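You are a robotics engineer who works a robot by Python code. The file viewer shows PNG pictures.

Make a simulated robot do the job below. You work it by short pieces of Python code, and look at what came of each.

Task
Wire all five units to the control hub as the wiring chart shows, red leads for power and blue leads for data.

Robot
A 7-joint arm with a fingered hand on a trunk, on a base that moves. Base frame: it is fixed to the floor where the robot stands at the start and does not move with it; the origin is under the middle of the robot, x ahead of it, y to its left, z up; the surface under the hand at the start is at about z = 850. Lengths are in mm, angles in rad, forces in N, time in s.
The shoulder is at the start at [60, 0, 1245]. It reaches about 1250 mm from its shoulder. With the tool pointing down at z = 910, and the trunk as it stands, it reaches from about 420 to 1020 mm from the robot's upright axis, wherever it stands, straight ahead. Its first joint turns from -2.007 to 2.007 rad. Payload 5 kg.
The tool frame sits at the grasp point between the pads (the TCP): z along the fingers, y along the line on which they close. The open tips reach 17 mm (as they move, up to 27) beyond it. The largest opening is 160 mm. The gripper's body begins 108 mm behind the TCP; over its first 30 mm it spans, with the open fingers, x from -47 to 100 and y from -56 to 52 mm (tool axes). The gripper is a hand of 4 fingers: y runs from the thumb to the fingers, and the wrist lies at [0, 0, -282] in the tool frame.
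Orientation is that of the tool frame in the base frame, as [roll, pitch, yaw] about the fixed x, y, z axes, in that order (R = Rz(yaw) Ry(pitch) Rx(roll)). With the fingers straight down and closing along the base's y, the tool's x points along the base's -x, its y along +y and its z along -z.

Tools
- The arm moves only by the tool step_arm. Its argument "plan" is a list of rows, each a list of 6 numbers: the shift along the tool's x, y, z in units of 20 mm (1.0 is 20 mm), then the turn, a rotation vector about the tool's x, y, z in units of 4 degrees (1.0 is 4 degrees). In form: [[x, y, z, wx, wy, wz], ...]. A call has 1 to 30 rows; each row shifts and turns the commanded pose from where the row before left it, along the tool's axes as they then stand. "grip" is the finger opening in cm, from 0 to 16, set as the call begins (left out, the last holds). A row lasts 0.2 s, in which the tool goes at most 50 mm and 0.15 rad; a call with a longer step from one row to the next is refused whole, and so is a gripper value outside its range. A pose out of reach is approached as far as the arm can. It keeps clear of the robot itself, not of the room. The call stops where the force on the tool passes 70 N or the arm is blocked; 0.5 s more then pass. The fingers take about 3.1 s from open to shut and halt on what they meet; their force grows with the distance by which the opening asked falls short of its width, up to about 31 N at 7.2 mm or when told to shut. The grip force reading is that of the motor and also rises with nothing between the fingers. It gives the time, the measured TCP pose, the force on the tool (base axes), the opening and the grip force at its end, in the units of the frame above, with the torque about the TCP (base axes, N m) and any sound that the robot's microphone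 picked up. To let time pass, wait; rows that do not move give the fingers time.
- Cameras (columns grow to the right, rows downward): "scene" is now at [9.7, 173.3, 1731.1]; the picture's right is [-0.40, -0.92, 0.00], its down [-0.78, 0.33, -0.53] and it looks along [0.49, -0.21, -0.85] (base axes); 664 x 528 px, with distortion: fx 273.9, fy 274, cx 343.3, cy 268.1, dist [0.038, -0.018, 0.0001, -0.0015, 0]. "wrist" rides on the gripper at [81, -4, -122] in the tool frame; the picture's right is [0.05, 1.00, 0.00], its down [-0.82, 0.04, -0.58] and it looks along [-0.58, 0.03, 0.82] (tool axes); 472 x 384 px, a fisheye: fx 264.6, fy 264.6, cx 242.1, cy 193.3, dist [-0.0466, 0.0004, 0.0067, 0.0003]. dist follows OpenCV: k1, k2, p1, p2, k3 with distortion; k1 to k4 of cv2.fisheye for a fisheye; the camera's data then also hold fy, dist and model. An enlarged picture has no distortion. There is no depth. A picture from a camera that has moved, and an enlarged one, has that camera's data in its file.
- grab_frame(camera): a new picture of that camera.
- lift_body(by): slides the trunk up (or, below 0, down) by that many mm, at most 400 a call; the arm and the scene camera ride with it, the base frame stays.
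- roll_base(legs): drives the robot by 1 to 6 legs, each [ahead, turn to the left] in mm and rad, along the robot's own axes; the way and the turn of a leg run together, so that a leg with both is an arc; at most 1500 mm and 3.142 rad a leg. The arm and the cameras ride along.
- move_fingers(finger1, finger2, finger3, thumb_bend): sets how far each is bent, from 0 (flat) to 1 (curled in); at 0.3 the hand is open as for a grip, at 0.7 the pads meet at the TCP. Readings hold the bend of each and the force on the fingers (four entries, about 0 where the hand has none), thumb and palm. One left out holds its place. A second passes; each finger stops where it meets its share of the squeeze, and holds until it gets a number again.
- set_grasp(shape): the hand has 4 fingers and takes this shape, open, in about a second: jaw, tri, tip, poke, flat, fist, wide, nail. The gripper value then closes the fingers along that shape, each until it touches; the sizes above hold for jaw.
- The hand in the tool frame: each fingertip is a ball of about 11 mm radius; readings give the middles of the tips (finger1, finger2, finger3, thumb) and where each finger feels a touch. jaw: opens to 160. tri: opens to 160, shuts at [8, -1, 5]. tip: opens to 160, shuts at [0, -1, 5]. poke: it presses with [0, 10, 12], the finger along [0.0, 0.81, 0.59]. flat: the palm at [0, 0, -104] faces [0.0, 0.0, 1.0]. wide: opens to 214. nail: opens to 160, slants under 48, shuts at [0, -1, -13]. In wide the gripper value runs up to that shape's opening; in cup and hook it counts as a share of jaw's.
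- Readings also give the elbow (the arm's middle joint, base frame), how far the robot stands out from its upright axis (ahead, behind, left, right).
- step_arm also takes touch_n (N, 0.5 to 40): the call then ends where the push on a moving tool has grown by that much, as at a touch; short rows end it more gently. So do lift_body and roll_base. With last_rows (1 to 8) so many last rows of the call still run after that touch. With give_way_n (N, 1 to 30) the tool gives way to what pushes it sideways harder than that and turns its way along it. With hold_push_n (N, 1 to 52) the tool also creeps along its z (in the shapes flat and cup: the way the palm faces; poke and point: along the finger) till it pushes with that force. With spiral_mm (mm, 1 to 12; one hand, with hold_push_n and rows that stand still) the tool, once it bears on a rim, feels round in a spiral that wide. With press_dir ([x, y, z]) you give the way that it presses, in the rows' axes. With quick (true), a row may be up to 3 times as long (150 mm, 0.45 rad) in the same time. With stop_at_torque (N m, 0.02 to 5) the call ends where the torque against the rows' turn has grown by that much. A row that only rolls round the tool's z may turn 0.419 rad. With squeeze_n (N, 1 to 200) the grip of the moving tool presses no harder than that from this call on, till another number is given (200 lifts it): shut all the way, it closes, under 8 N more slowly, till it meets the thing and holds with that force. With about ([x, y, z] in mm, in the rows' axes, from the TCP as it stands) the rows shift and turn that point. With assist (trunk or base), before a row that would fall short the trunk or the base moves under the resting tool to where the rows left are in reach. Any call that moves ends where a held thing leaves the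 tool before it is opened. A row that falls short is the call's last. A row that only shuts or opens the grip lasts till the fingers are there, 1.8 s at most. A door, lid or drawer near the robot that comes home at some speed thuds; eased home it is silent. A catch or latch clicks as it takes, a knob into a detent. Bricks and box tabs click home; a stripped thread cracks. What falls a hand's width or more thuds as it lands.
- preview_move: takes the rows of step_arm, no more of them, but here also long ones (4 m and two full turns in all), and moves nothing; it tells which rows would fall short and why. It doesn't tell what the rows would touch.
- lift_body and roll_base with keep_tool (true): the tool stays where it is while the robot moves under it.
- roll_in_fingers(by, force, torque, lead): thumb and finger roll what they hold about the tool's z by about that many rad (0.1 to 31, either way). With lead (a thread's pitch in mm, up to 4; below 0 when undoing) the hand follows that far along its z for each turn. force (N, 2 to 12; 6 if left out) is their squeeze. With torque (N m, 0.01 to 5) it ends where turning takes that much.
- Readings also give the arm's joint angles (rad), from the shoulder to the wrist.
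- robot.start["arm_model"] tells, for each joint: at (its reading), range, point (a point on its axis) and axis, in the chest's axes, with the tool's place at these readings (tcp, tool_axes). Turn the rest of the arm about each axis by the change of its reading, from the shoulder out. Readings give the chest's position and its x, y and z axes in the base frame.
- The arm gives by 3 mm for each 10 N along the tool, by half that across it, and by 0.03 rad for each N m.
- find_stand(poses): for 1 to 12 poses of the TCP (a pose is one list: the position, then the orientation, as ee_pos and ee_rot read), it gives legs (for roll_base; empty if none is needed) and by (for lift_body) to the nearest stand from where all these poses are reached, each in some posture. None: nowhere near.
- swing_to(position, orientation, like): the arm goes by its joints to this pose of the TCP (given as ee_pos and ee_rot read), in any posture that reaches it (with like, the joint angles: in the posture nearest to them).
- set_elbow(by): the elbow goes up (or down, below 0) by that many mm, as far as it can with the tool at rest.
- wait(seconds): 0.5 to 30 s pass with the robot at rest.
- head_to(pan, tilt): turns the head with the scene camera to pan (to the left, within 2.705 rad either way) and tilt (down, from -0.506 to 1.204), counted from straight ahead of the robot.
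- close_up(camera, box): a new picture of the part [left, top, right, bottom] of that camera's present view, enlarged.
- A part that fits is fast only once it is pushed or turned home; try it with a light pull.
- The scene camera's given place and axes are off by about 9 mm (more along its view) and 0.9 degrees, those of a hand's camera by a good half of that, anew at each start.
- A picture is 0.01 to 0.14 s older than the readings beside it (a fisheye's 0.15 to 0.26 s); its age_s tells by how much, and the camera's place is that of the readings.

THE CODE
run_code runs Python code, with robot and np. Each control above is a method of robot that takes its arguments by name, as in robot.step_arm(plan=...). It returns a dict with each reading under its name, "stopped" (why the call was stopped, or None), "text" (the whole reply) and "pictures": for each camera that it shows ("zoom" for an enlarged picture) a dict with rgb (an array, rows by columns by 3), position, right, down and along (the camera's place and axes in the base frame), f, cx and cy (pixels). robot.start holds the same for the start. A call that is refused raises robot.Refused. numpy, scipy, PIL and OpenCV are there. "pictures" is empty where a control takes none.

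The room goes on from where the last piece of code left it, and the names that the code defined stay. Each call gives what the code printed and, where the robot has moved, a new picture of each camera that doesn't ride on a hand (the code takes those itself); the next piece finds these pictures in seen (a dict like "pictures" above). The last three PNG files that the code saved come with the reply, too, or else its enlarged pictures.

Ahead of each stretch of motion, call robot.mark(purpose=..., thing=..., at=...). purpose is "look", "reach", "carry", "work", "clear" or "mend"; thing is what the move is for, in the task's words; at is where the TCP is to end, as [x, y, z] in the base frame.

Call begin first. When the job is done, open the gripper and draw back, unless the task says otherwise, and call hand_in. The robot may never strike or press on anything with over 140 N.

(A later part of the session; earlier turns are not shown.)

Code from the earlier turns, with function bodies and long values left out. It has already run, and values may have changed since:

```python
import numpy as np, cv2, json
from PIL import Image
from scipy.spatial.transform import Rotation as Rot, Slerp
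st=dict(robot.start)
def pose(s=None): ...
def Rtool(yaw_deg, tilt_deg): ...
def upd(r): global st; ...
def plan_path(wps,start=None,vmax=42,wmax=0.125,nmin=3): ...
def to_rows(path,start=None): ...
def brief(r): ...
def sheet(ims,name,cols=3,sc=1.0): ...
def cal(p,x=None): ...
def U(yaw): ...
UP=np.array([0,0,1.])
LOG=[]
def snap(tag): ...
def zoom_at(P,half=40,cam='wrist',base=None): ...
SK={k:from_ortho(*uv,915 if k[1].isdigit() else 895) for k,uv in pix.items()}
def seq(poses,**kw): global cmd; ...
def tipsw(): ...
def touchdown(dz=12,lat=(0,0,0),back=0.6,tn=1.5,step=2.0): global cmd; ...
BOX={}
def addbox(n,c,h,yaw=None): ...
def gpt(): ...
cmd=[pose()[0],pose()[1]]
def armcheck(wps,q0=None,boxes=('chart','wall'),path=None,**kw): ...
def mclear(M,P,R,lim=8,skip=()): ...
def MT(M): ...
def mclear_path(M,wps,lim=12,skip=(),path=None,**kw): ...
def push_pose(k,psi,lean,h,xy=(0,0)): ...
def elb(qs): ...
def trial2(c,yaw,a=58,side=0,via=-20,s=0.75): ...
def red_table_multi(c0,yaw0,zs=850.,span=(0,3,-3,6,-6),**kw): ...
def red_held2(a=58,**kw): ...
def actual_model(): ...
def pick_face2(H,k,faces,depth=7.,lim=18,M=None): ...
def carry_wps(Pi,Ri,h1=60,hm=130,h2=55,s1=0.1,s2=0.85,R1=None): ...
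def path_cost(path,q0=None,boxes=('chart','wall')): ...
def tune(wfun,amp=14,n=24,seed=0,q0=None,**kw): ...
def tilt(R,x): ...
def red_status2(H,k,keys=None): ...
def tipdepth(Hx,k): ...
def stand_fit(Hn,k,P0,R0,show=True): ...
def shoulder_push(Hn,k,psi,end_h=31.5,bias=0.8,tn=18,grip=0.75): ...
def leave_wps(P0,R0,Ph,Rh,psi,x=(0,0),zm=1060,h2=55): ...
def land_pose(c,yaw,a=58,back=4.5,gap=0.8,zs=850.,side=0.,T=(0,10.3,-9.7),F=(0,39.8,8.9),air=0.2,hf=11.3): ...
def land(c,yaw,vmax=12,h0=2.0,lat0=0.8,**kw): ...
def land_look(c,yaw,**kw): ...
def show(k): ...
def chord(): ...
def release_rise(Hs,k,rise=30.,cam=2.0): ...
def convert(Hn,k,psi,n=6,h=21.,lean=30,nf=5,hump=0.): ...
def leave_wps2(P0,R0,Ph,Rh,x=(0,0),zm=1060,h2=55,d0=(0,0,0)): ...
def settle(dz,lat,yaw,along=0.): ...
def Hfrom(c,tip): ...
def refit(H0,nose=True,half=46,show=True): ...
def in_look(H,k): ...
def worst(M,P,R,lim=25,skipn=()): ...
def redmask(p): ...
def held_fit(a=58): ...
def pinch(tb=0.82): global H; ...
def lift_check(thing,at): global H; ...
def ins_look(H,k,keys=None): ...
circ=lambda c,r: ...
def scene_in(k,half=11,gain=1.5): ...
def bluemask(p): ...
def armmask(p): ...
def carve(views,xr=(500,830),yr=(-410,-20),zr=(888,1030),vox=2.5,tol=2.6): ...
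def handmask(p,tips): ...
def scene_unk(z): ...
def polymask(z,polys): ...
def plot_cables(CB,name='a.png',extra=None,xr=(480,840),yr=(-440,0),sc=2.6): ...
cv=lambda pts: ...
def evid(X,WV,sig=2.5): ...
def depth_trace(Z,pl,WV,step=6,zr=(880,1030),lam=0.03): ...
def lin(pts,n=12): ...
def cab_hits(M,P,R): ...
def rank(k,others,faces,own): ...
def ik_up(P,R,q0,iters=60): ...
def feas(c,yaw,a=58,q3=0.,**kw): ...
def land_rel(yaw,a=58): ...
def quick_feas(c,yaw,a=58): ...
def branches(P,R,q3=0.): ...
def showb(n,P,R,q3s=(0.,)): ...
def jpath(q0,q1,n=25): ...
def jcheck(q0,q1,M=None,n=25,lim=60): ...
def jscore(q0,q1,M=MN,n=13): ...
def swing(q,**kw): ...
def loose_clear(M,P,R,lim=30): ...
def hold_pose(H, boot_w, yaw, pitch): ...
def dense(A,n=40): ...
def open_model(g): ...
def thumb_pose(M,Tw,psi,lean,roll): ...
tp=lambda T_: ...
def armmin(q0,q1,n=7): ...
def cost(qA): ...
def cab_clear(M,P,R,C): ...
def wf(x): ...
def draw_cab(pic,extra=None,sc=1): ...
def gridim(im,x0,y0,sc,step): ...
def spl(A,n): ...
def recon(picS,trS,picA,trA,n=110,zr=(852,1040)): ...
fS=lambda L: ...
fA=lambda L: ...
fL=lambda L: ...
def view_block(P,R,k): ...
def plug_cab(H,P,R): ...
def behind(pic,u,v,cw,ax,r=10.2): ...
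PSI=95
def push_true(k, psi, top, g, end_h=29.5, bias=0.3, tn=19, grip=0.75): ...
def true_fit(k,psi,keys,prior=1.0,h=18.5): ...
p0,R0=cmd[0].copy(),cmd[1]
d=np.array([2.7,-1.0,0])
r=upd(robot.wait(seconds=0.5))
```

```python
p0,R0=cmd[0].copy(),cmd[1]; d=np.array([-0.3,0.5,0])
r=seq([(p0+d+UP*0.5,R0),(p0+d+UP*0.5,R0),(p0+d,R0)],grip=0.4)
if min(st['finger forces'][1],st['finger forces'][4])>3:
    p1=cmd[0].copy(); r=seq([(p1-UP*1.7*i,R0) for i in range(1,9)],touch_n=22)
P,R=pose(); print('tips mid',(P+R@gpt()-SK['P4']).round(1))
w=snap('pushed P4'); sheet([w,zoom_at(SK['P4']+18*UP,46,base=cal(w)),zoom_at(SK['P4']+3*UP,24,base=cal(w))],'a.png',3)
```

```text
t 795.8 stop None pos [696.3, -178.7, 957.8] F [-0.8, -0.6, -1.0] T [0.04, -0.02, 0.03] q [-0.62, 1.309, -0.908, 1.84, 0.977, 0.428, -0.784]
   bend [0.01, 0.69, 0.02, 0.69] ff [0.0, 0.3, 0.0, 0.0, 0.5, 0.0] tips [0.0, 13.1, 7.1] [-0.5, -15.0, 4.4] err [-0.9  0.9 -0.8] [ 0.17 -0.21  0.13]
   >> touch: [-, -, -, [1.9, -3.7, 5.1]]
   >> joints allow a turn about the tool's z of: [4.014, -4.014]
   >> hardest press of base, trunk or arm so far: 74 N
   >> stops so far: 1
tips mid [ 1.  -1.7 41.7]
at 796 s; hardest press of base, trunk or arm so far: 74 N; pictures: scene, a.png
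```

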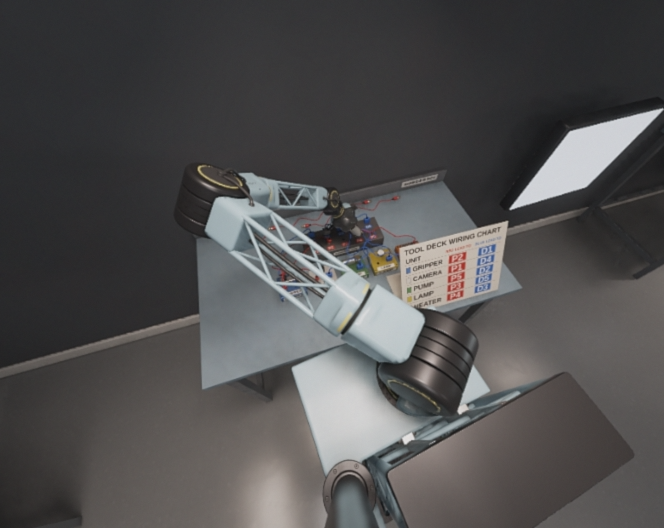

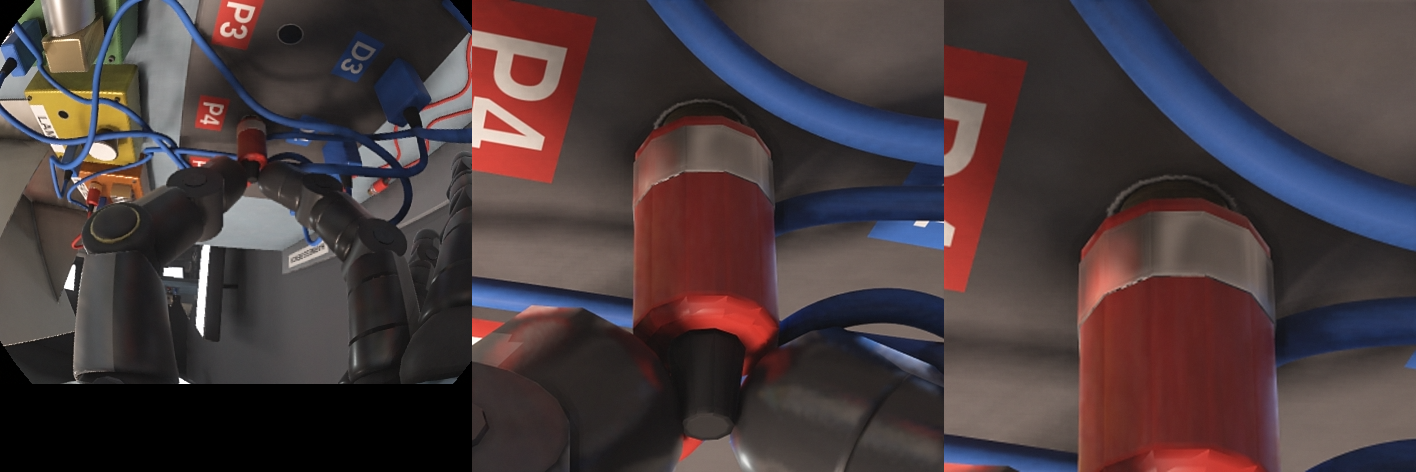

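```python
p0,R0=cmd[0].copy(),cmd[1]; d=np.array([-0.2,1.2,0])
r=seq([(p0+d-UP*0.3,R0),(p0+d-UP*0.8,R0),(p0+d-UP*1.5,R0)]+[(p0+d-UP*(1.5+1.7*i),R0) for i in range(1,9)],grip=0.0,squeeze_n=13,touch_n=23)
P,R=pose(); print('tips mid',(P+R@gpt()-SK['P4']).round(1))
w=snap('pushed P4'); sheet([w,zoom_at(SK['P4']+18*UP,46,base=cal(w)),zoom_at(SK['P4']+3*UP,24,base=cal(w))],'a.png',3)
```

```text
t 798.5 stop stopped in row 11: the force on the tool changed by as much as was asked; the commanded pose now lies on the row's line, as far along as the tool got pos [696.9, -177.9, 956.5] F [0.1, -0.4, 4.7] T [-0.01, 0.0, -0.01] q [-0.621, 1.311, -0.904, 1.838, 0.972, 0.419, -0.773]
   bend [0.15, 0.69, 0.15, 0.7] ff [0.0, 5.6, 0.1, 0.0, 6.5, 0.0] tips [-0.2, 12.7, 5.9] [-0.6, -13.1, 3.8] err [0. 0. 0.] [-0.16 -0.44  0.13]
   >> touch: [-, [2.9, 5.0, 7.4], -, [2.7, -4.2, 6.8]]
   >> joints allow a turn about the tool's z of: [4.014, -4.014]
   >> hardest press of base, trunk or arm so far: 74 N
   >> stops so far: 1
   >> stopped in row 11: the force on the tool changed by as much as was asked; the commanded pose now lies on the row's line, as far along as the tool got
tips mid [ 2.3 -0.5 41.2]
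at 798 s; hardest press of base, trunk or arm so far: 74 N; pictures: scene, a.png
```

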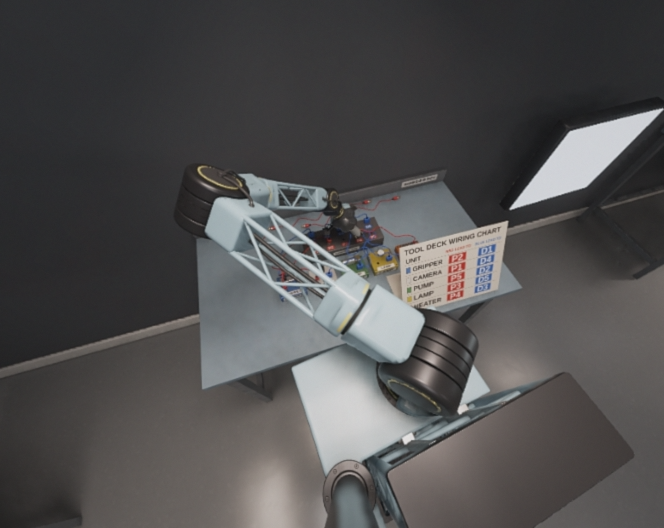

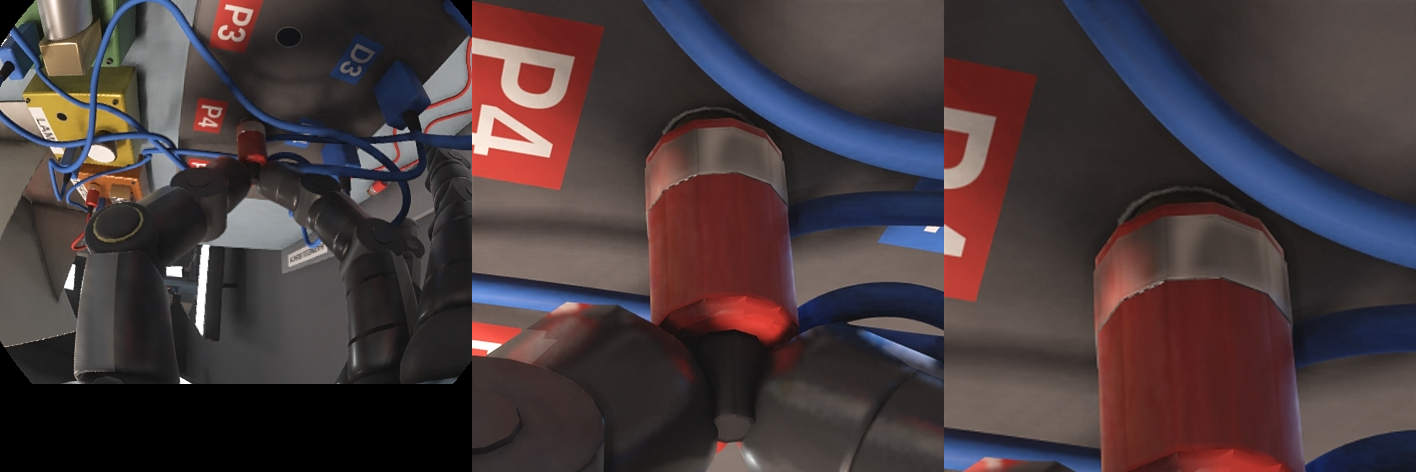

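```python
p0,R0=cmd[0].copy(),cmd[1]; d=np.array([-1.6,0.0,0])
r=seq([(p0+d*0.6-UP*1.0,R0),(p0+d-UP*2.5,R0),(p0+d-UP*4.2,R0),(p0+d-UP*6.0,R0),(p0+d-UP*6.0,R0),(p0+d-UP*6.0,R0),(p0+d-UP*6.0,R0)])
top,g,Hq=true_fit('P4',PSI,['P3'],prior=0.6)
```

```text
t 800.0 stop None pos [694.5, -176.6, 954.5] F [1.87, -1.35, 16.97] T [-0.05, -0.09, 0.0] q [-0.62, 1.312, -0.901, 1.838, 0.969, 0.417, -0.771]
   bend [0.28, 0.69, 0.27, 0.7] ff [0.0, 14.2, 0.0, 0.1, 11.3, 0.0] tips [-0.2, 12.7, 5.9] [-0.4, -12.2, 4.0] err [-0.8  1.3  4. ] [-0.17 -0.34  0.19]
   >> touch: [-, [3.5, 6.9, 10.3], -, [3.6, -4.1, 7.0]]
   >> joints allow a turn about the tool's z of: [4.014, -4.014]
   >> hardest press of base, trunk or arm so far: 74 N
   >> stops so far: 1
P3 [-0.03 -0.75  0.  ] 0.42 60 2.5 True
true-read [ 0.2  0.2 -0.4] inl 79 top [ 0.9  1.5 30.1] mouth [ 0.2 -0.2] lean [1.2 3.3] tips [ 0.5  1.1 38.7]
at 800 s; hardest press of base, trunk or arm so far: 74 N; pictures: scene, a.png
```

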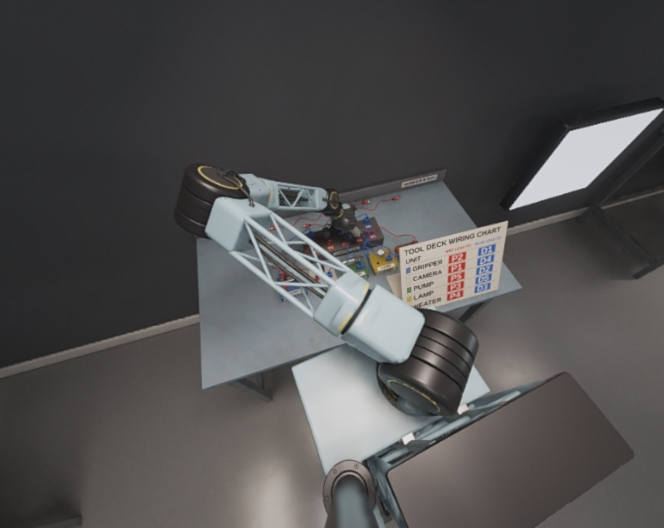

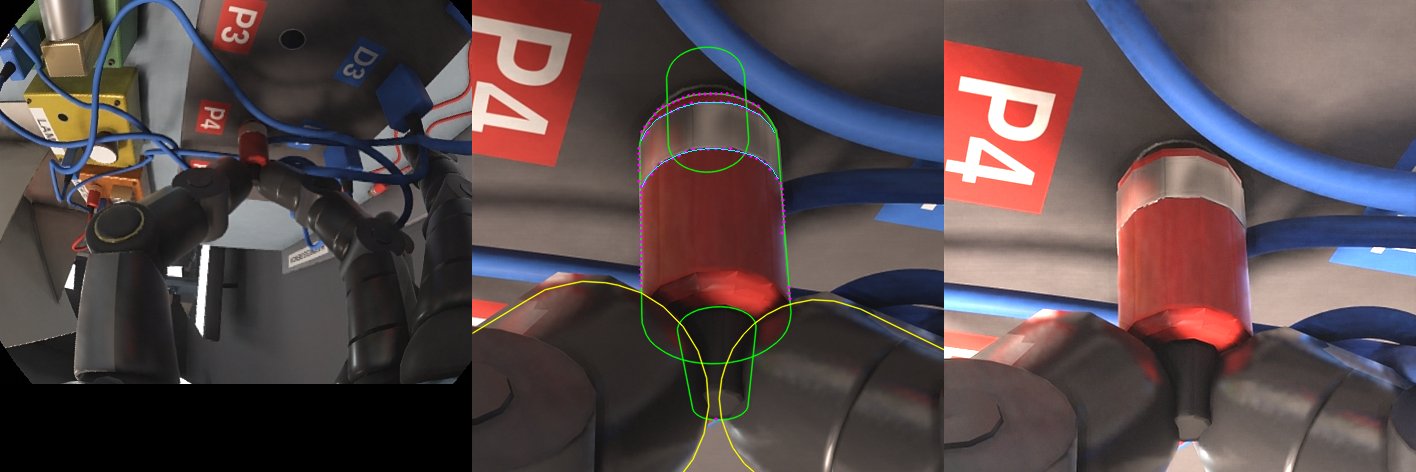

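```python
B0=dict(BOX); addbox('plugP4',SK['P4']+[0.5,0.5,18],[7.4,7.4,14]); addbox('bootP4',SK['P4']+[0.5,0.5,37],[3.5,3.5,5])
def finger_pose(M,Fw,psi,lean,roll):
    R=Rot.from_rotvec(np.radians(roll)*U(psi)).as_matrix()@Rtool(psi,-lean); return np.array(Fw,float)-R@M['F'],R
for g_ in (2.6,3.4):
  Mo=open_model(g_)
  for psi in (80,95,110):
    for lean,roll in ((30,0),(20,0),(20,-5),(10,0)):
        o={}
        for F_ in ([22,20,14],[21.5,8,14],[21.5,-4,14],[22,-16,14]):
            for k_,v in mclear(MT(Mo),*finger_pose(Mo,SK['P4']+F_,psi,lean,roll),lim=7).items(): o[k_]=min(v,o.get(k_,99))
        print(g_,psi,lean,roll,dict(sorted(o.items(),key=lambda x:x[1])))
```

```text
2.6 80 30 0 {'thumb/hub': -2.0, 'f2/hub': -1.1, 'f2/bootD4': -0.1, 'f2/plugP4': 2.6, 'f2/plugD4': 3.2, 'thumb/plugP4': 6.2}
2.6 80 20 0 {'thumb/hub': -1.8, 'f2/hub': -1.2, 'f2/bootD4': 1.2, 'f2/plugP4': 2.6, 'f2/plugD4': 4.1, 'thumb/plugP4': 6.3}
2.6 80 20 -5 {'thumb/hub': -5.8, 'f2/hub': -1.3, 'f2/plugP4': 2.6, 'f2/bootD4': 4.7, 'f2/plugD4': 6.1, 'thumb/plugP4': 6.3}
2.6 80 10 0 {'thumb/hub': -1.1, 'f2/hub': -0.8, 'f2/plugP4': 2.6, 'f2/bootD4': 3.4, 'f2/plugD4': 4.6, 'thumb/plugP4': 6.4}
2.6 95 30 0 {'thumb/hub': -2.0, 'f2/hub': -1.1, 'f1/bootD3': -0.4, 'f2/plugP4': 2.6, 'f2/bootD4': 5.0, 'f2/plugD4': 6.3, 'f1/plugD3': 6.4}
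2.6 95 20 0 {'thumb/hub': -1.8, 'f2/hub': -1.2, 'f2/plugP4': 2.6, 'f2/bootD4': 4.3, 'f2/plugD4': 6.1, 'f1/bootD3': 6.8}
2.6 95 20 -5 {'thumb/hub': -5.8, 'f2/hub': -1.3, 'f2/plugP4': 2.6}
2.6 95 10 0 {'thumb/hub': -1.1, 'f2/hub': -0.8, 'f2/plugP4': 2.6, 'f2/bootD4': 4.0, 'f2/plugD4': 5.7}
2.6 110 30 0 {'f1/bootD3': -9.1, 'f1/plugD3': -3.1, 'thumb/hub': -2.0, 'f2/hub': -1.1, 'f2/plugP4': 2.6, 'thumb/plugP4': 5.1}
2.6 110 20 0 {'f1/bootD3': -3.9, 'thumb/hub': -1.8, 'f2/hub': -1.2, 'f2/plugP4': 2.6, 'f1/plugD3': 3.3, 'thumb/plugP4': 5.0}
2.6 110 20 -5 {'thumb/hub': -5.8, 'f2/hub': -1.3, 'f1/bootD3': 0.3, 'f2/plugP4': 2.6, 'thumb/plugP4': 5.0}
2.6 110 10 0 {'thumb/hub': -1.1, 'f2/hub': -0.8, 'f2/plugP4': 2.6, 'f1/bootD3': 3.2, 'thumb/plugP4': 5.0}
3.4 80 30 0 {'thumb/hub': -2.0, 'f2/hub': -1.1, 'f2/bootD4': 0.8, 'f2/plugP4': 2.6, 'f2/plugD4': 3.9, 'f1/bootD3': 6.0}
3.4 80 20 0 {'thumb/hub': -1.8, 'f2/hub': -1.2, 'f2/bootD4': 2.3, 'f2/plugP4': 2.6, 'f2/plugD4': 4.6}
3.4 80 20 -5 {'thumb/hub': -6.6, 'f2/hub': -1.4, 'f2/plugP4': 2.6, 'f2/bootD4': 5.7, 'f2/plugD4': 6.6}
3.4 80 10 0 {'thumb/hub': -1.2, 'f2/hub': -0.9, 'f2/plugP4': 2.6, 'f2/bootD4': 4.3, 'f2/plugD4': 5.1}
3.4 95 30 0 {'f1/bootD3': -2.9, 'thumb/hub': -2.0, 'f2/hub': -1.1, 'f2/plugP4': 2.6, 'f1/plugD3': 4.4, 'f2/bootD4': 6.1, 'f2/plugD4': 6.9}
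3.4 95 20 0 {'thumb/hub': -1.8, 'f2/hub': -1.2, 'f2/plugP4': 2.6, 'f1/bootD3': 3.8, 'f2/bootD4': 5.4, 'f2/plugD4': 6.6}
3.4 95 20 -5 {'thumb/hub': -6.6, 'f2/hub': -1.4, 'f2/plugP4': 2.6, 'f1/bootD3': 6.5}
3.4 95 10 0 {'thumb/hub': -1.2, 'f2/hub': -0.9, 'f2/plugP4': 2.6, 'f2/bootD4': 5.1, 'f2/plugD4': 6.2}
3.4 110 30 0 {'f1/bootD3': -9.6, 'f1/plugD3': -5.9, 'thumb/hub': -2.0, 'f2/hub': -1.1, 'f2/plugP4': 2.6, 'f1/hub': 6.9}
3.4 110 20 0 {'f1/bootD3': -5.9, 'thumb/hub': -1.8, 'f2/hub': -1.2, 'f1/plugD3': 0.7, 'f2/plugP4': 2.6}
3.4 110 20 -5 {'thumb/hub': -6.6, 'f1/bootD3': -2.7, 'f2/hub': -1.4, 'f2/plugP4': 2.6, 'f1/plugD3': 5.1}
3.4 110 10 0 {'thumb/hub': -1.2, 'f2/hub': -0.9, 'f1/bootD3': 0.9, 'f2/plugP4': 2.6, 'f1/plugD3': 6.6}
at 800 s; hardest press of base, trunk or arm so far: 74 N; pictures: none, as the robot has not moved
```

```python
Mo=open_model(2.6); OFF=np.array([696.9,-180.8,918.1])-(SK['P4']-cmd[1]@np.array([0,0.3,5.5])); print('cmd-true',OFF)
fp=lambda F_,ln=8:(lambda PR:(PR[0]+OFF,PR[1]))(finger_pose(Mo,SK['P4']+F_,93,ln,2))
p0,R0=cmd[0].copy(),cmd[1]
p1=[(p0+UP*3,R0),(p0+UP*6,R0),(p0+UP*8.5,R0)]; p1=p1+plan_path([fp([22,9,42],20),fp([22,16,31]),fp([22,16,23])],start=p1[-1],vmax=9,wmax=0.07)
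p2=[fp([22,y_,16.8]) for y_ in (16,11,6,1,-4,-9,-14,-18)]
print(mclear_path(Mo,None,path=p1[3:]+p2,lim=6)); qs=armcheck(None,path=p1+p2); print(np.array(qs)[::2].round(2)); print(robot.preview_move(plan=to_rows(p1+p2))['text'].split('\n')[0])
```

```text
cmd-true [ 1.85 -3.42  2.05]
{'f2/plugP4': (4.9, '10/16'), 'f2/hub': (4.2, '9/16'), 'thumb/hub': (5.6, '9/16'), 'thumb/plugP4': (5.2, '12/16'), 'f2/bootD4': (2.9, '14/16'), 'f2/plugD4': (4.6, '16/16')}
arm axis distances {} end q [-0.28  1.18 -0.72  1.73  1.02  0.62 -1.03] elbow [ 522.  104. 1549.]
[[-0.62  1.32 -0.9   1.83  0.96  0.43 -0.77]
 [-0.62  1.31 -0.91  1.83  0.96  0.44 -0.77]
 [-0.56  1.27 -0.88  1.82  0.96  0.49 -0.81]
 [-0.47  1.21 -0.83  1.79  0.97  0.56 -0.87]
 [-0.36  1.16 -0.75  1.77  1.    0.62 -0.97]
 [-0.34  1.17 -0.73  1.76  1.02  0.62 -0.99]
 [-0.32  1.18 -0.72  1.75  1.02  0.61 -1.  ]
 [-0.31  1.18 -0.72  1.75  1.02  0.62 -1.01]
 [-0.29  1.18 -0.72  1.74  1.02  0.62 -1.02]
 [-0.28  1.18 -0.72  1.73  1.02  0.62 -1.03]]
every row is in reach
at 800 s; hardest press of base, trunk or arm so far: 74 N; pictures: scene
```

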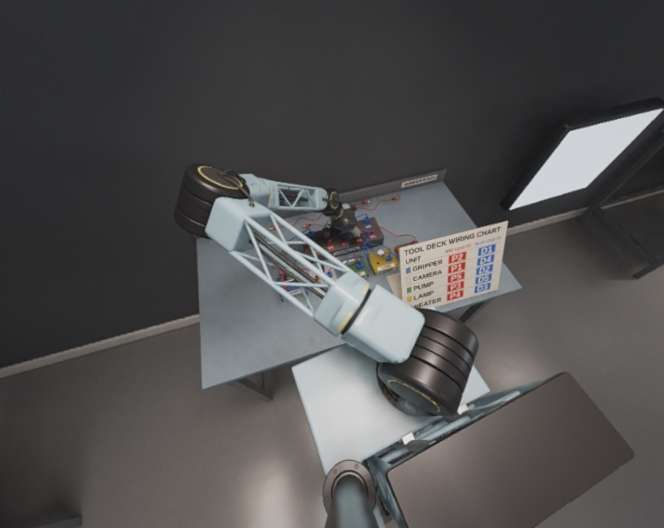

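```python
wprev=[l for l in LOG if l['tag']=='tf'][-2]
robot.mark(purpose='mend',thing='blue cable lying against the red plug in hub socket P4',at=[float(v) for v in p2[-1][0]])
r=seq(p1+[p1[-1]],grip=2.6,squeeze_n=30)
top,g,Hq=true_fit('P4',93,['P3'],prior=1.0)
w=LOG[-1]['w']; z=zoom_at(SK['P4']+[10,-5,10],60,base=cal(w)); Image.fromarray(gridim(np.clip(cv2.resize(np.asarray(z['rgb']).astype(np.uint8),None,fx=2,fy=2,interpolation=cv2.INTER_CUBIC)*1.7,0,255).astype(np.uint8),0,0,1,100)).save('b.png')
```

```text
t 802.5 stop None pos [694.3, -167.3, 940.3] F [-0.7, 0.0, 1.1] T [-0.01, -0.06, -0.01] q [-0.335, 1.168, -0.721, 1.768, 1.025, 0.613, -1.005]
   bend [0.02, 0.64, 0.01, 0.63] ff [0.0, 0.0, 0.0, 0.0, 0.0, 0.1] tips [-0.1, 23.4, 5.7] [-0.2, -25.7, 3.0] err [-1.35  0.62 -2.81] [ 0.21 -0.08  0.24]
   >> joints allow a turn about the tool's z of: [4.189, -3.665]
   >> hardest press of base, trunk or arm so far: 74 N
   >> stops so far: 1
P3 [0.06 0.42 0.  ] 0.36 60 2.5 True
true-read [-0.5  0.3  0.9] inl 88 top [ 0.5 -0.1 27.6] mouth [ 0.4 -1. ] lean [0.2 2. ] tips [-2.1 12.4 25.6]
at 803 s; hardest press of base, trunk or arm so far: 74 N; pictures: scene, a.png, b.png
```

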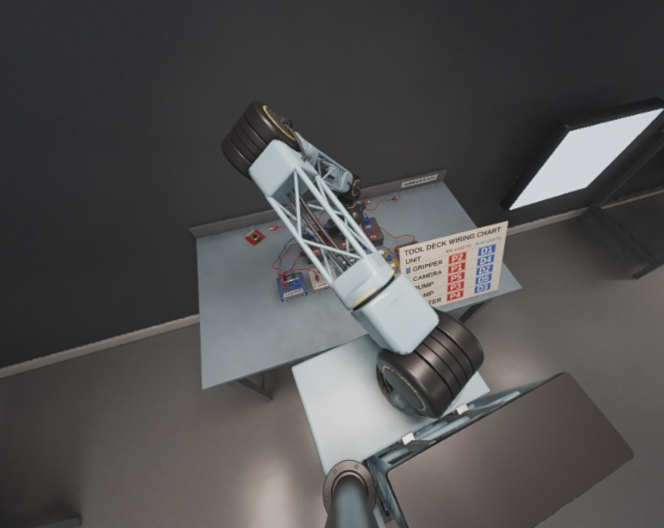

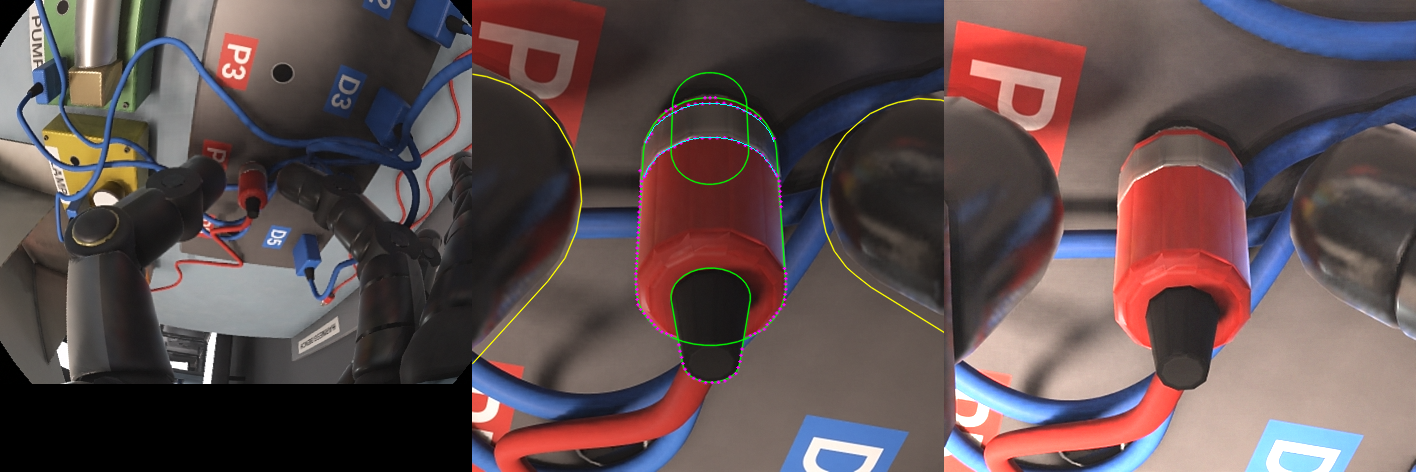

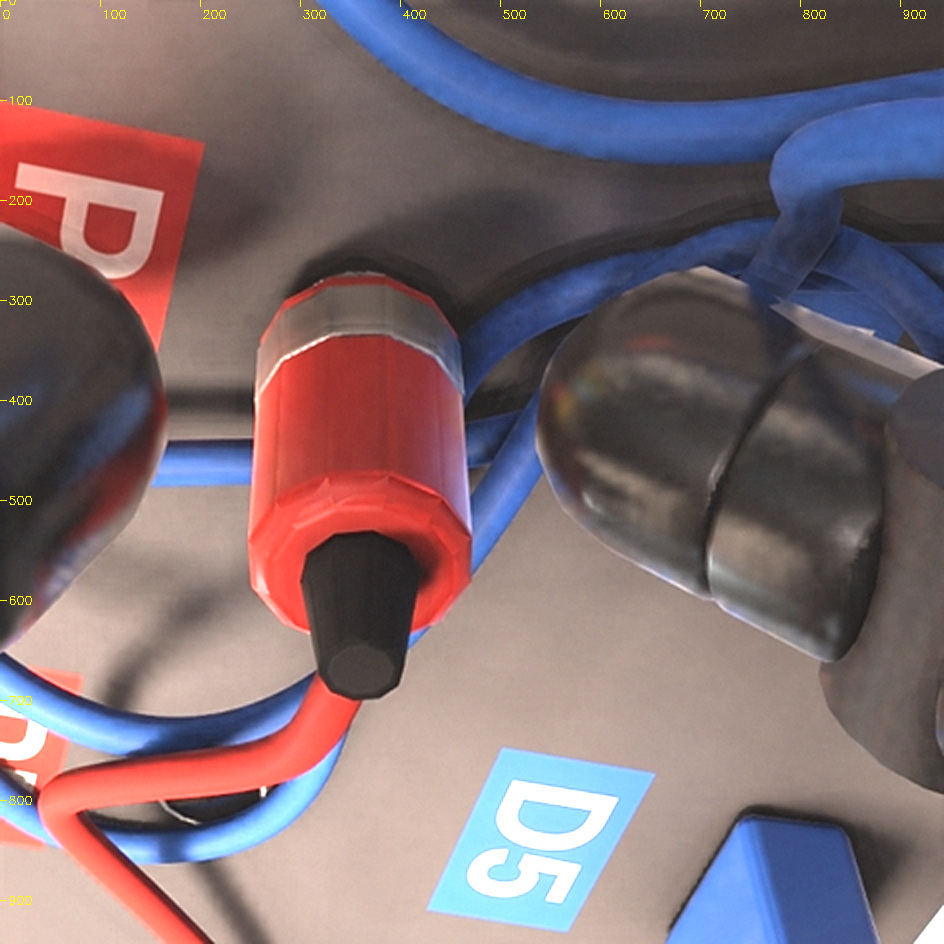

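```python
p0,R0=cmd[0].copy(),cmd[1]; ey=U(93)
r=seq([(p0+UP*2.5+ey*3,R0),(p0+UP*3.5+ey*8,R0),(p0+UP*1.5+ey*12,R0),(p0-UP*2+ey*12.5,R0)])
r=touchdown(dz=12,back=0.9,tn=2.5,step=1.6)
top,g,Hq=true_fit('P4',93,['P3'],prior=1.0); print(tipsw()[[1,3]]-SK['P4'])
w=LOG[-1]['w']; z=zoom_at(SK['P4']+[10,2,8],60,base=cal(w)); Image.fromarray(gridim(np.clip(cv2.resize(np.asarray(z['rgb']).astype(np.uint8),None,fx=2,fy=2,interpolation=cv2.INTER_CUBIC)*1.7,0,255).astype(np.uint8),0,0,1,100)).save('b.png')
```

```text
t 803.8 stop None pos [693.9, -154.5, 937.2] F [-0.5, -1.2, 2.1] T [0.0, -0.03, -0.01] q [-0.351, 1.168, -0.714, 1.773, 1.025, 0.607, -0.988]
   bend [0.02, 0.64, 0.01, 0.63] ff [0.0, 0.0, 0.0, 0.0, 0.1, 0.0] tips [0.3, 23.4, 5.8] [-0.2, -25.7, 3.0] err [-1.1   0.94 -3.91] [ 0.21 -0.08  0.24]
   >> joints allow a turn about the tool's z of: [4.189, -3.665]
   >> hardest press of base, trunk or arm so far: 74 N
   >> stops so far: 1
t 806.4 stop None pos [694.2, -155.0, 931.1] F [0.8, -0.1, 0.5] T [-0.02, -0.02, 0.03] q [-0.344, 1.173, -0.703, 1.77, 1.026, 0.597, -0.99]
   bend [0.02, 0.63, 0.01, 0.63] ff [0.1, 0.0, 0.0, 0.0, 0.0, 0.0] tips [0.1, 23.5, 5.5] [-0.2, -25.7, 3.0] err [0. 0. 0.] [ 0.21 -0.08  0.24]
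   >> joints allow a turn about the tool's z of: [4.189, -3.665]
   >> a touch in row 7; it went on from row 9
   >> hardest press of base, trunk or arm so far: 74 N
   >> stops so far: 1
P3 [ 0.14 -2.43  0.  ] 0.45 60 2.5 True
true-read [-1.5  1.6  0.7] inl 110 top [ 0.1  0.5 30.9] mouth [ 0.1 -0.3] lean [0.1 1.5] tips [-3.2 26.1 16.4]
[[ 21.92  25.77  13.57]
 [-27.09  23.03  17.73]]
at 806 s; hardest press of base, trunk or arm so far: 74 N; pictures: scene, a.png, b.png
```

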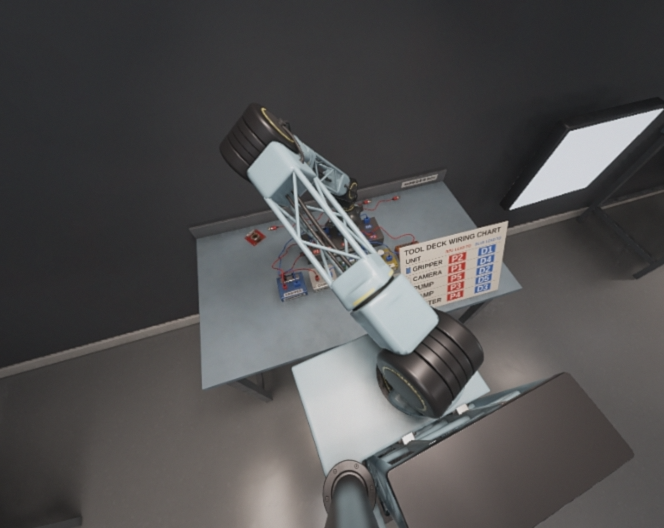

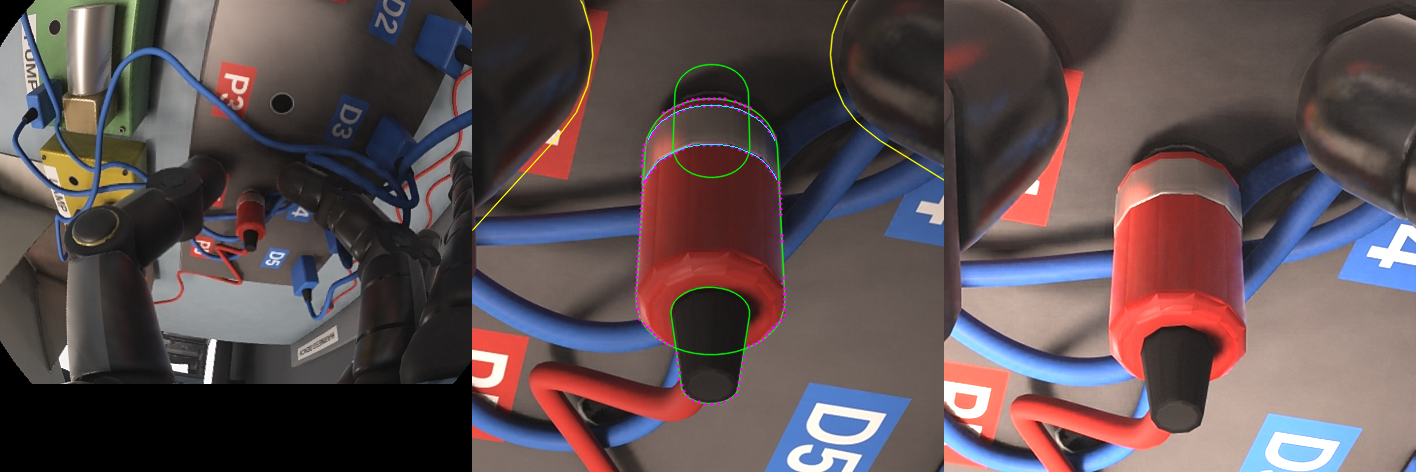

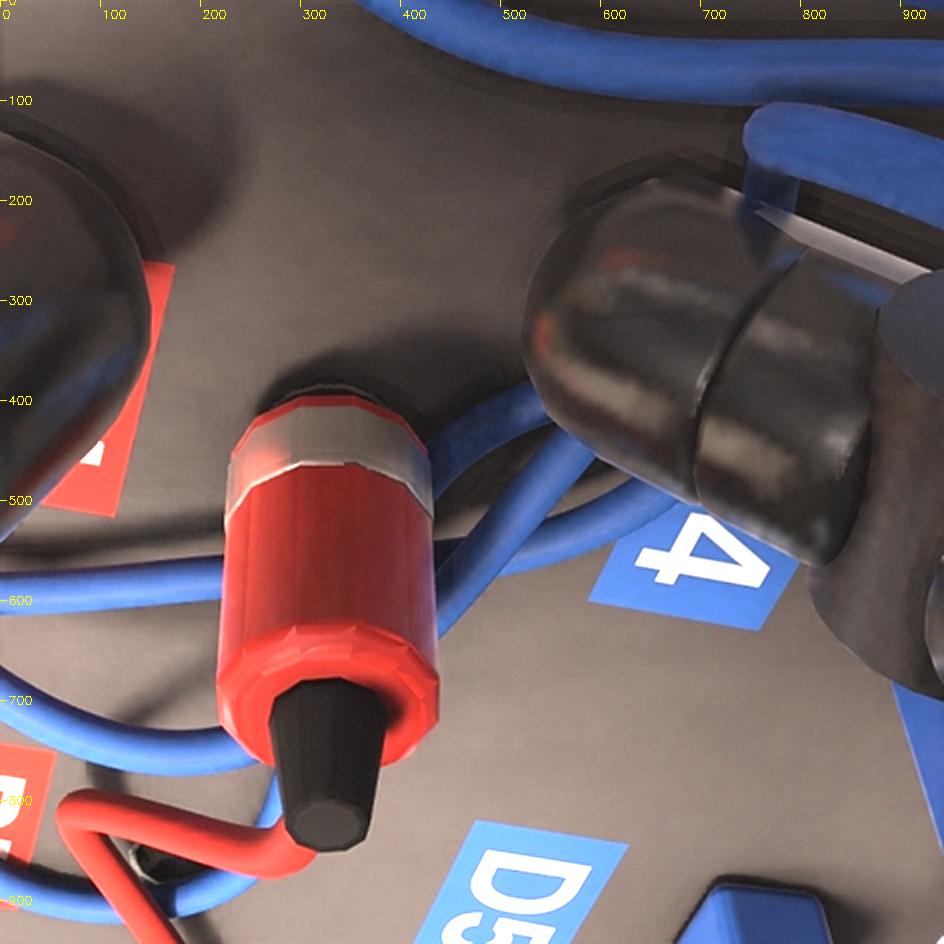

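```python
p0,R0=cmd[0].copy(),cmd[1]; ex=U(3)
r=seq([(p0-ey*s+ex*min(1.5,s/8)+UP*0.6,R0) for s in (3,7,12,17,22,27,32,37,41)],touch_n=6)
print(tipsw()[[1,3]]-SK['P4']); w=snap('swept'); z=zoom_at(SK['P4']+[10,-8,8],75,base=cal(w)); sheet([w,np.clip(np.asarray(z['rgb'])*1.7,0,255)],'a.png',2,sc=1.5)
```

```text
t 808.5 stop None pos [697.8, -194.6, 931.7] F [-1.4, 2.8, 0.4] T [-0.02, 0.04, 0.12] q [-0.272, 1.18, -0.698, 1.735, 1.002, 0.604, -1.025]
   bend [0.02, 0.64, 0.01, 0.63] ff [0.0, 0.6, 0.0, 0.0, 0.0, 0.1] tips [-0.2, 22.6, 6.5] [-0.2, -25.7, 3.0] err [-0.04  1.27  0.  ] [0.14 0.08 0.44]
   >> touch: [-, [-1.3, 56.9, -18.1], -, -]
   >> joints allow a turn about the tool's z of: [4.189, -3.665]
   >> hardest press of base, trunk or arm so far: 74 N
   >> stops so far: 1
[[ 24.59 -14.25  13.19]
 [-23.49 -16.67  18.4 ]]
at 809 s; hardest press of base, trunk or arm so far: 74 N; pictures: scene, a.png
```

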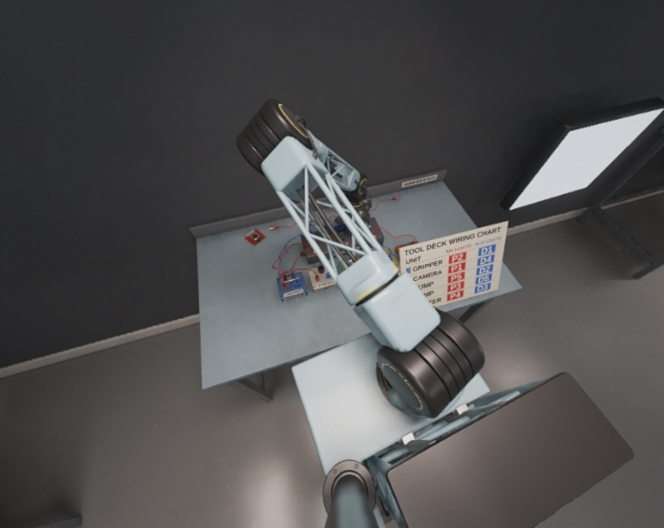

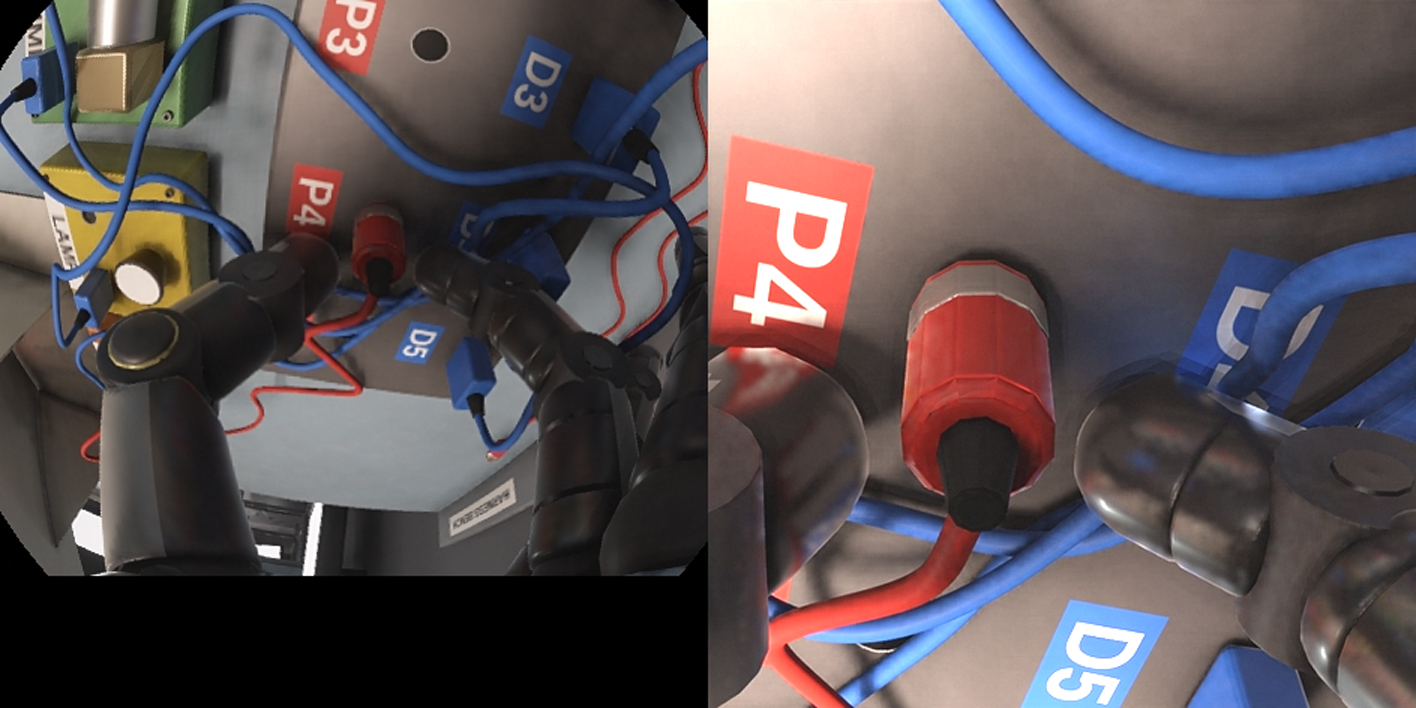

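```python
robot.mark(purpose='work',thing='press the red plug home in hub socket P4',at=[float(v) for v in SK['P4']+[0,0,38]])
p0,R0=cmd[0].copy(),cmd[1]
r=seq([(p0+UP*h+ey*s,R0) for h,s in ((4,0),(11,0),(19,1),(26,5),(29,11),(29,14.5),(29,14.5))],grip=2.0)
top,g,Hq=true_fit('P4',93,['P3'],prior=1.0)
w=LOG[-1]['w']; z=zoom_at(SK['P4']+[8,-3,12],55,base=cal(w)); Image.fromarray(np.clip(cv2.resize(np.asarray(z['rgb']).astype(np.uint8),None,fx=1.6,fy=1.6,interpolation=cv2.INTER_CUBIC)*1.6,0,255).astype(np.uint8)).save('b.png')
```

```text
t 810.4 stop None pos [696.3, -181.8, 960.7] F [-0.1, 0.0, 0.2] T [0.01, -0.03, 0.0] q [-0.316, 1.138, -0.731, 1.766, 0.983, 0.632, -0.997]
   bend [0.02, 0.64, 0.01, 0.65] ff [0.1, 0.0, 0.0, 0.0, 0.0, 0.0] tips [0.1, 23.2, 7.3] [0.0, -23.1, 5.7] err [-0.78 -0.41  0.  ] [ 0.15 -0.03  0.23]
   >> joints allow a turn about the tool's z of: [4.189, -3.665]
   >> hardest press of base, trunk or arm so far: 74 N
   >> stops so far: 1
P3 [-0.26 -2.37  0.  ] 0.33 60 2.5 True
true-read [0.3 1.8 0.6] inl 76 top [-0.4  1.1 30.3] mouth [-0.1 -0.2] lean [-0.6  2.5] tips [ 1.8 -0.7 43.6]
at 810 s; hardest press of base, trunk or arm so far: 74 N; pictures: scene, a.png, b.png
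```

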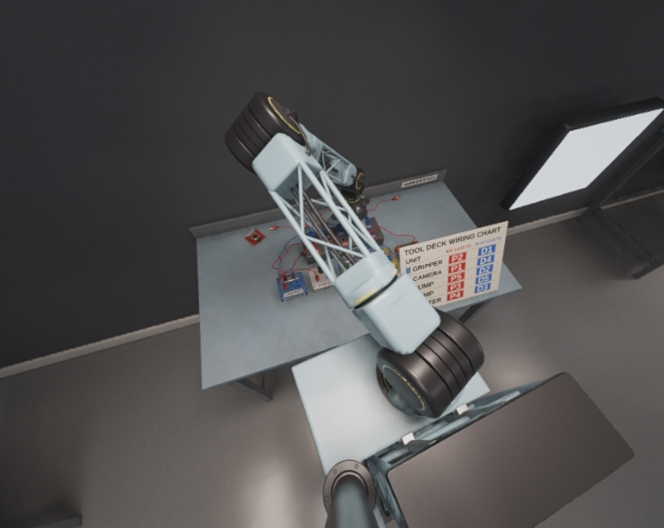

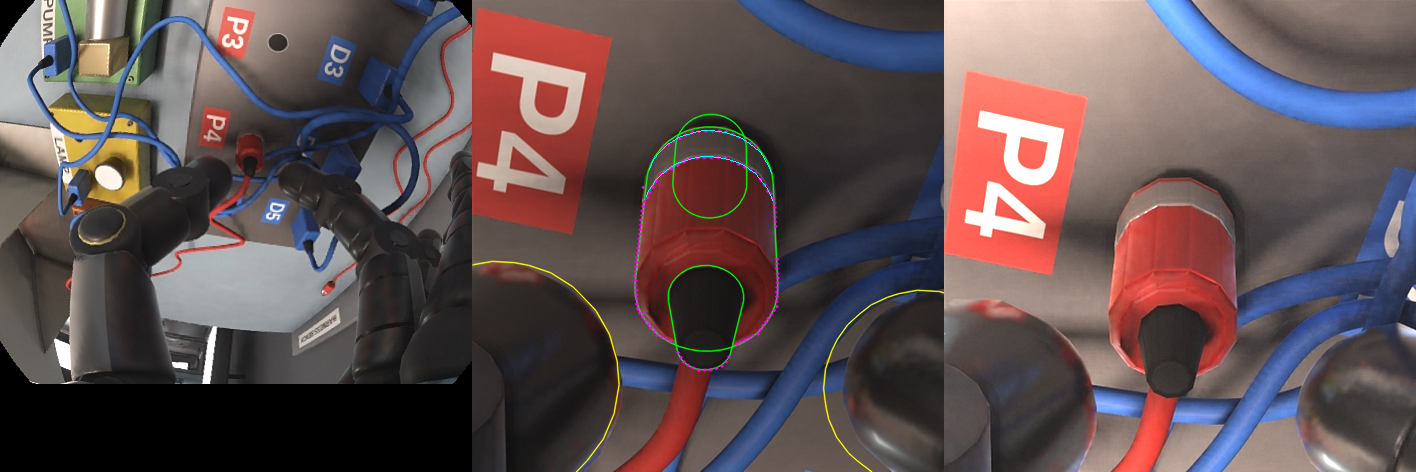

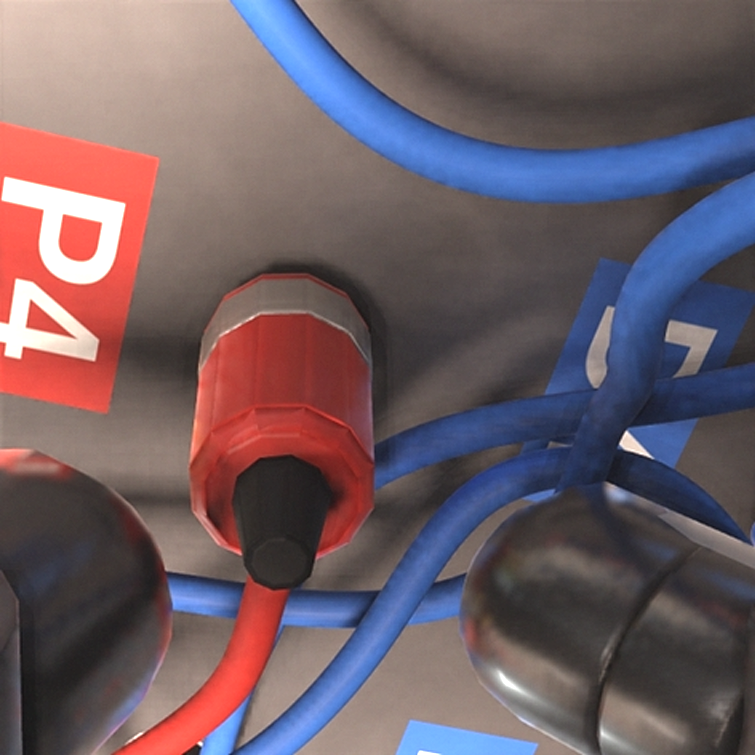

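```python
p0,R0=cmd[0].copy(),cmd[1]; d=np.array([-2.5,0.9,0])
r=seq([(p0+d*0.7-UP*0.5,R0),(p0+d-UP*1.5,R0),(p0+d-UP*2.3,R0),(p0+d-UP*3,R0)]+[(p0+d-UP*(3+1.7*i),R0) for i in range(1,9)],grip=0.0,squeeze_n=13,touch_n=23)
P,R=pose(); print('tips mid',(P+R@gpt()-SK['P4']).round(1))
w=snap('pushed P4'); sheet([w,zoom_at(SK['P4']+18*UP,46,base=cal(w)),zoom_at(SK['P4']+3*UP,24,base=cal(w))],'a.png',3)
```

```text
t 813.0 stop None pos [696.2, -181.9, 952.1] F [2.9, -0.7, 17.6] T [-0.01, -0.18, 0.02] q [-0.314, 1.152, -0.726, 1.766, 1.016, 0.616, -1.021]
   bend [0.25, 0.7, 0.27, 0.7] ff [0.1, 19.2, 0.1, 0.1, 10.8, 0.1] tips [0.1, 11.2, 6.3] [0.4, -12.0, 4.4] err [ 1.62 -1.41  8.  ] [ 0.12 -0.49  0.29]
   >> touch: [-, [3.5, 7.3, 13.1], -, [2.1, -2.9, 5.3]]
   >> joints allow a turn about the tool's z of: [4.189, -3.665]
   >> heard: snap
   >> hardest press of base, trunk or arm so far: 74 N
   >> stops so far: 1
tips mid [ 1.  -2.3 35.5]
at 813 s; hardest press of base, trunk or arm so far: 74 N; pictures: scene, a.png
```

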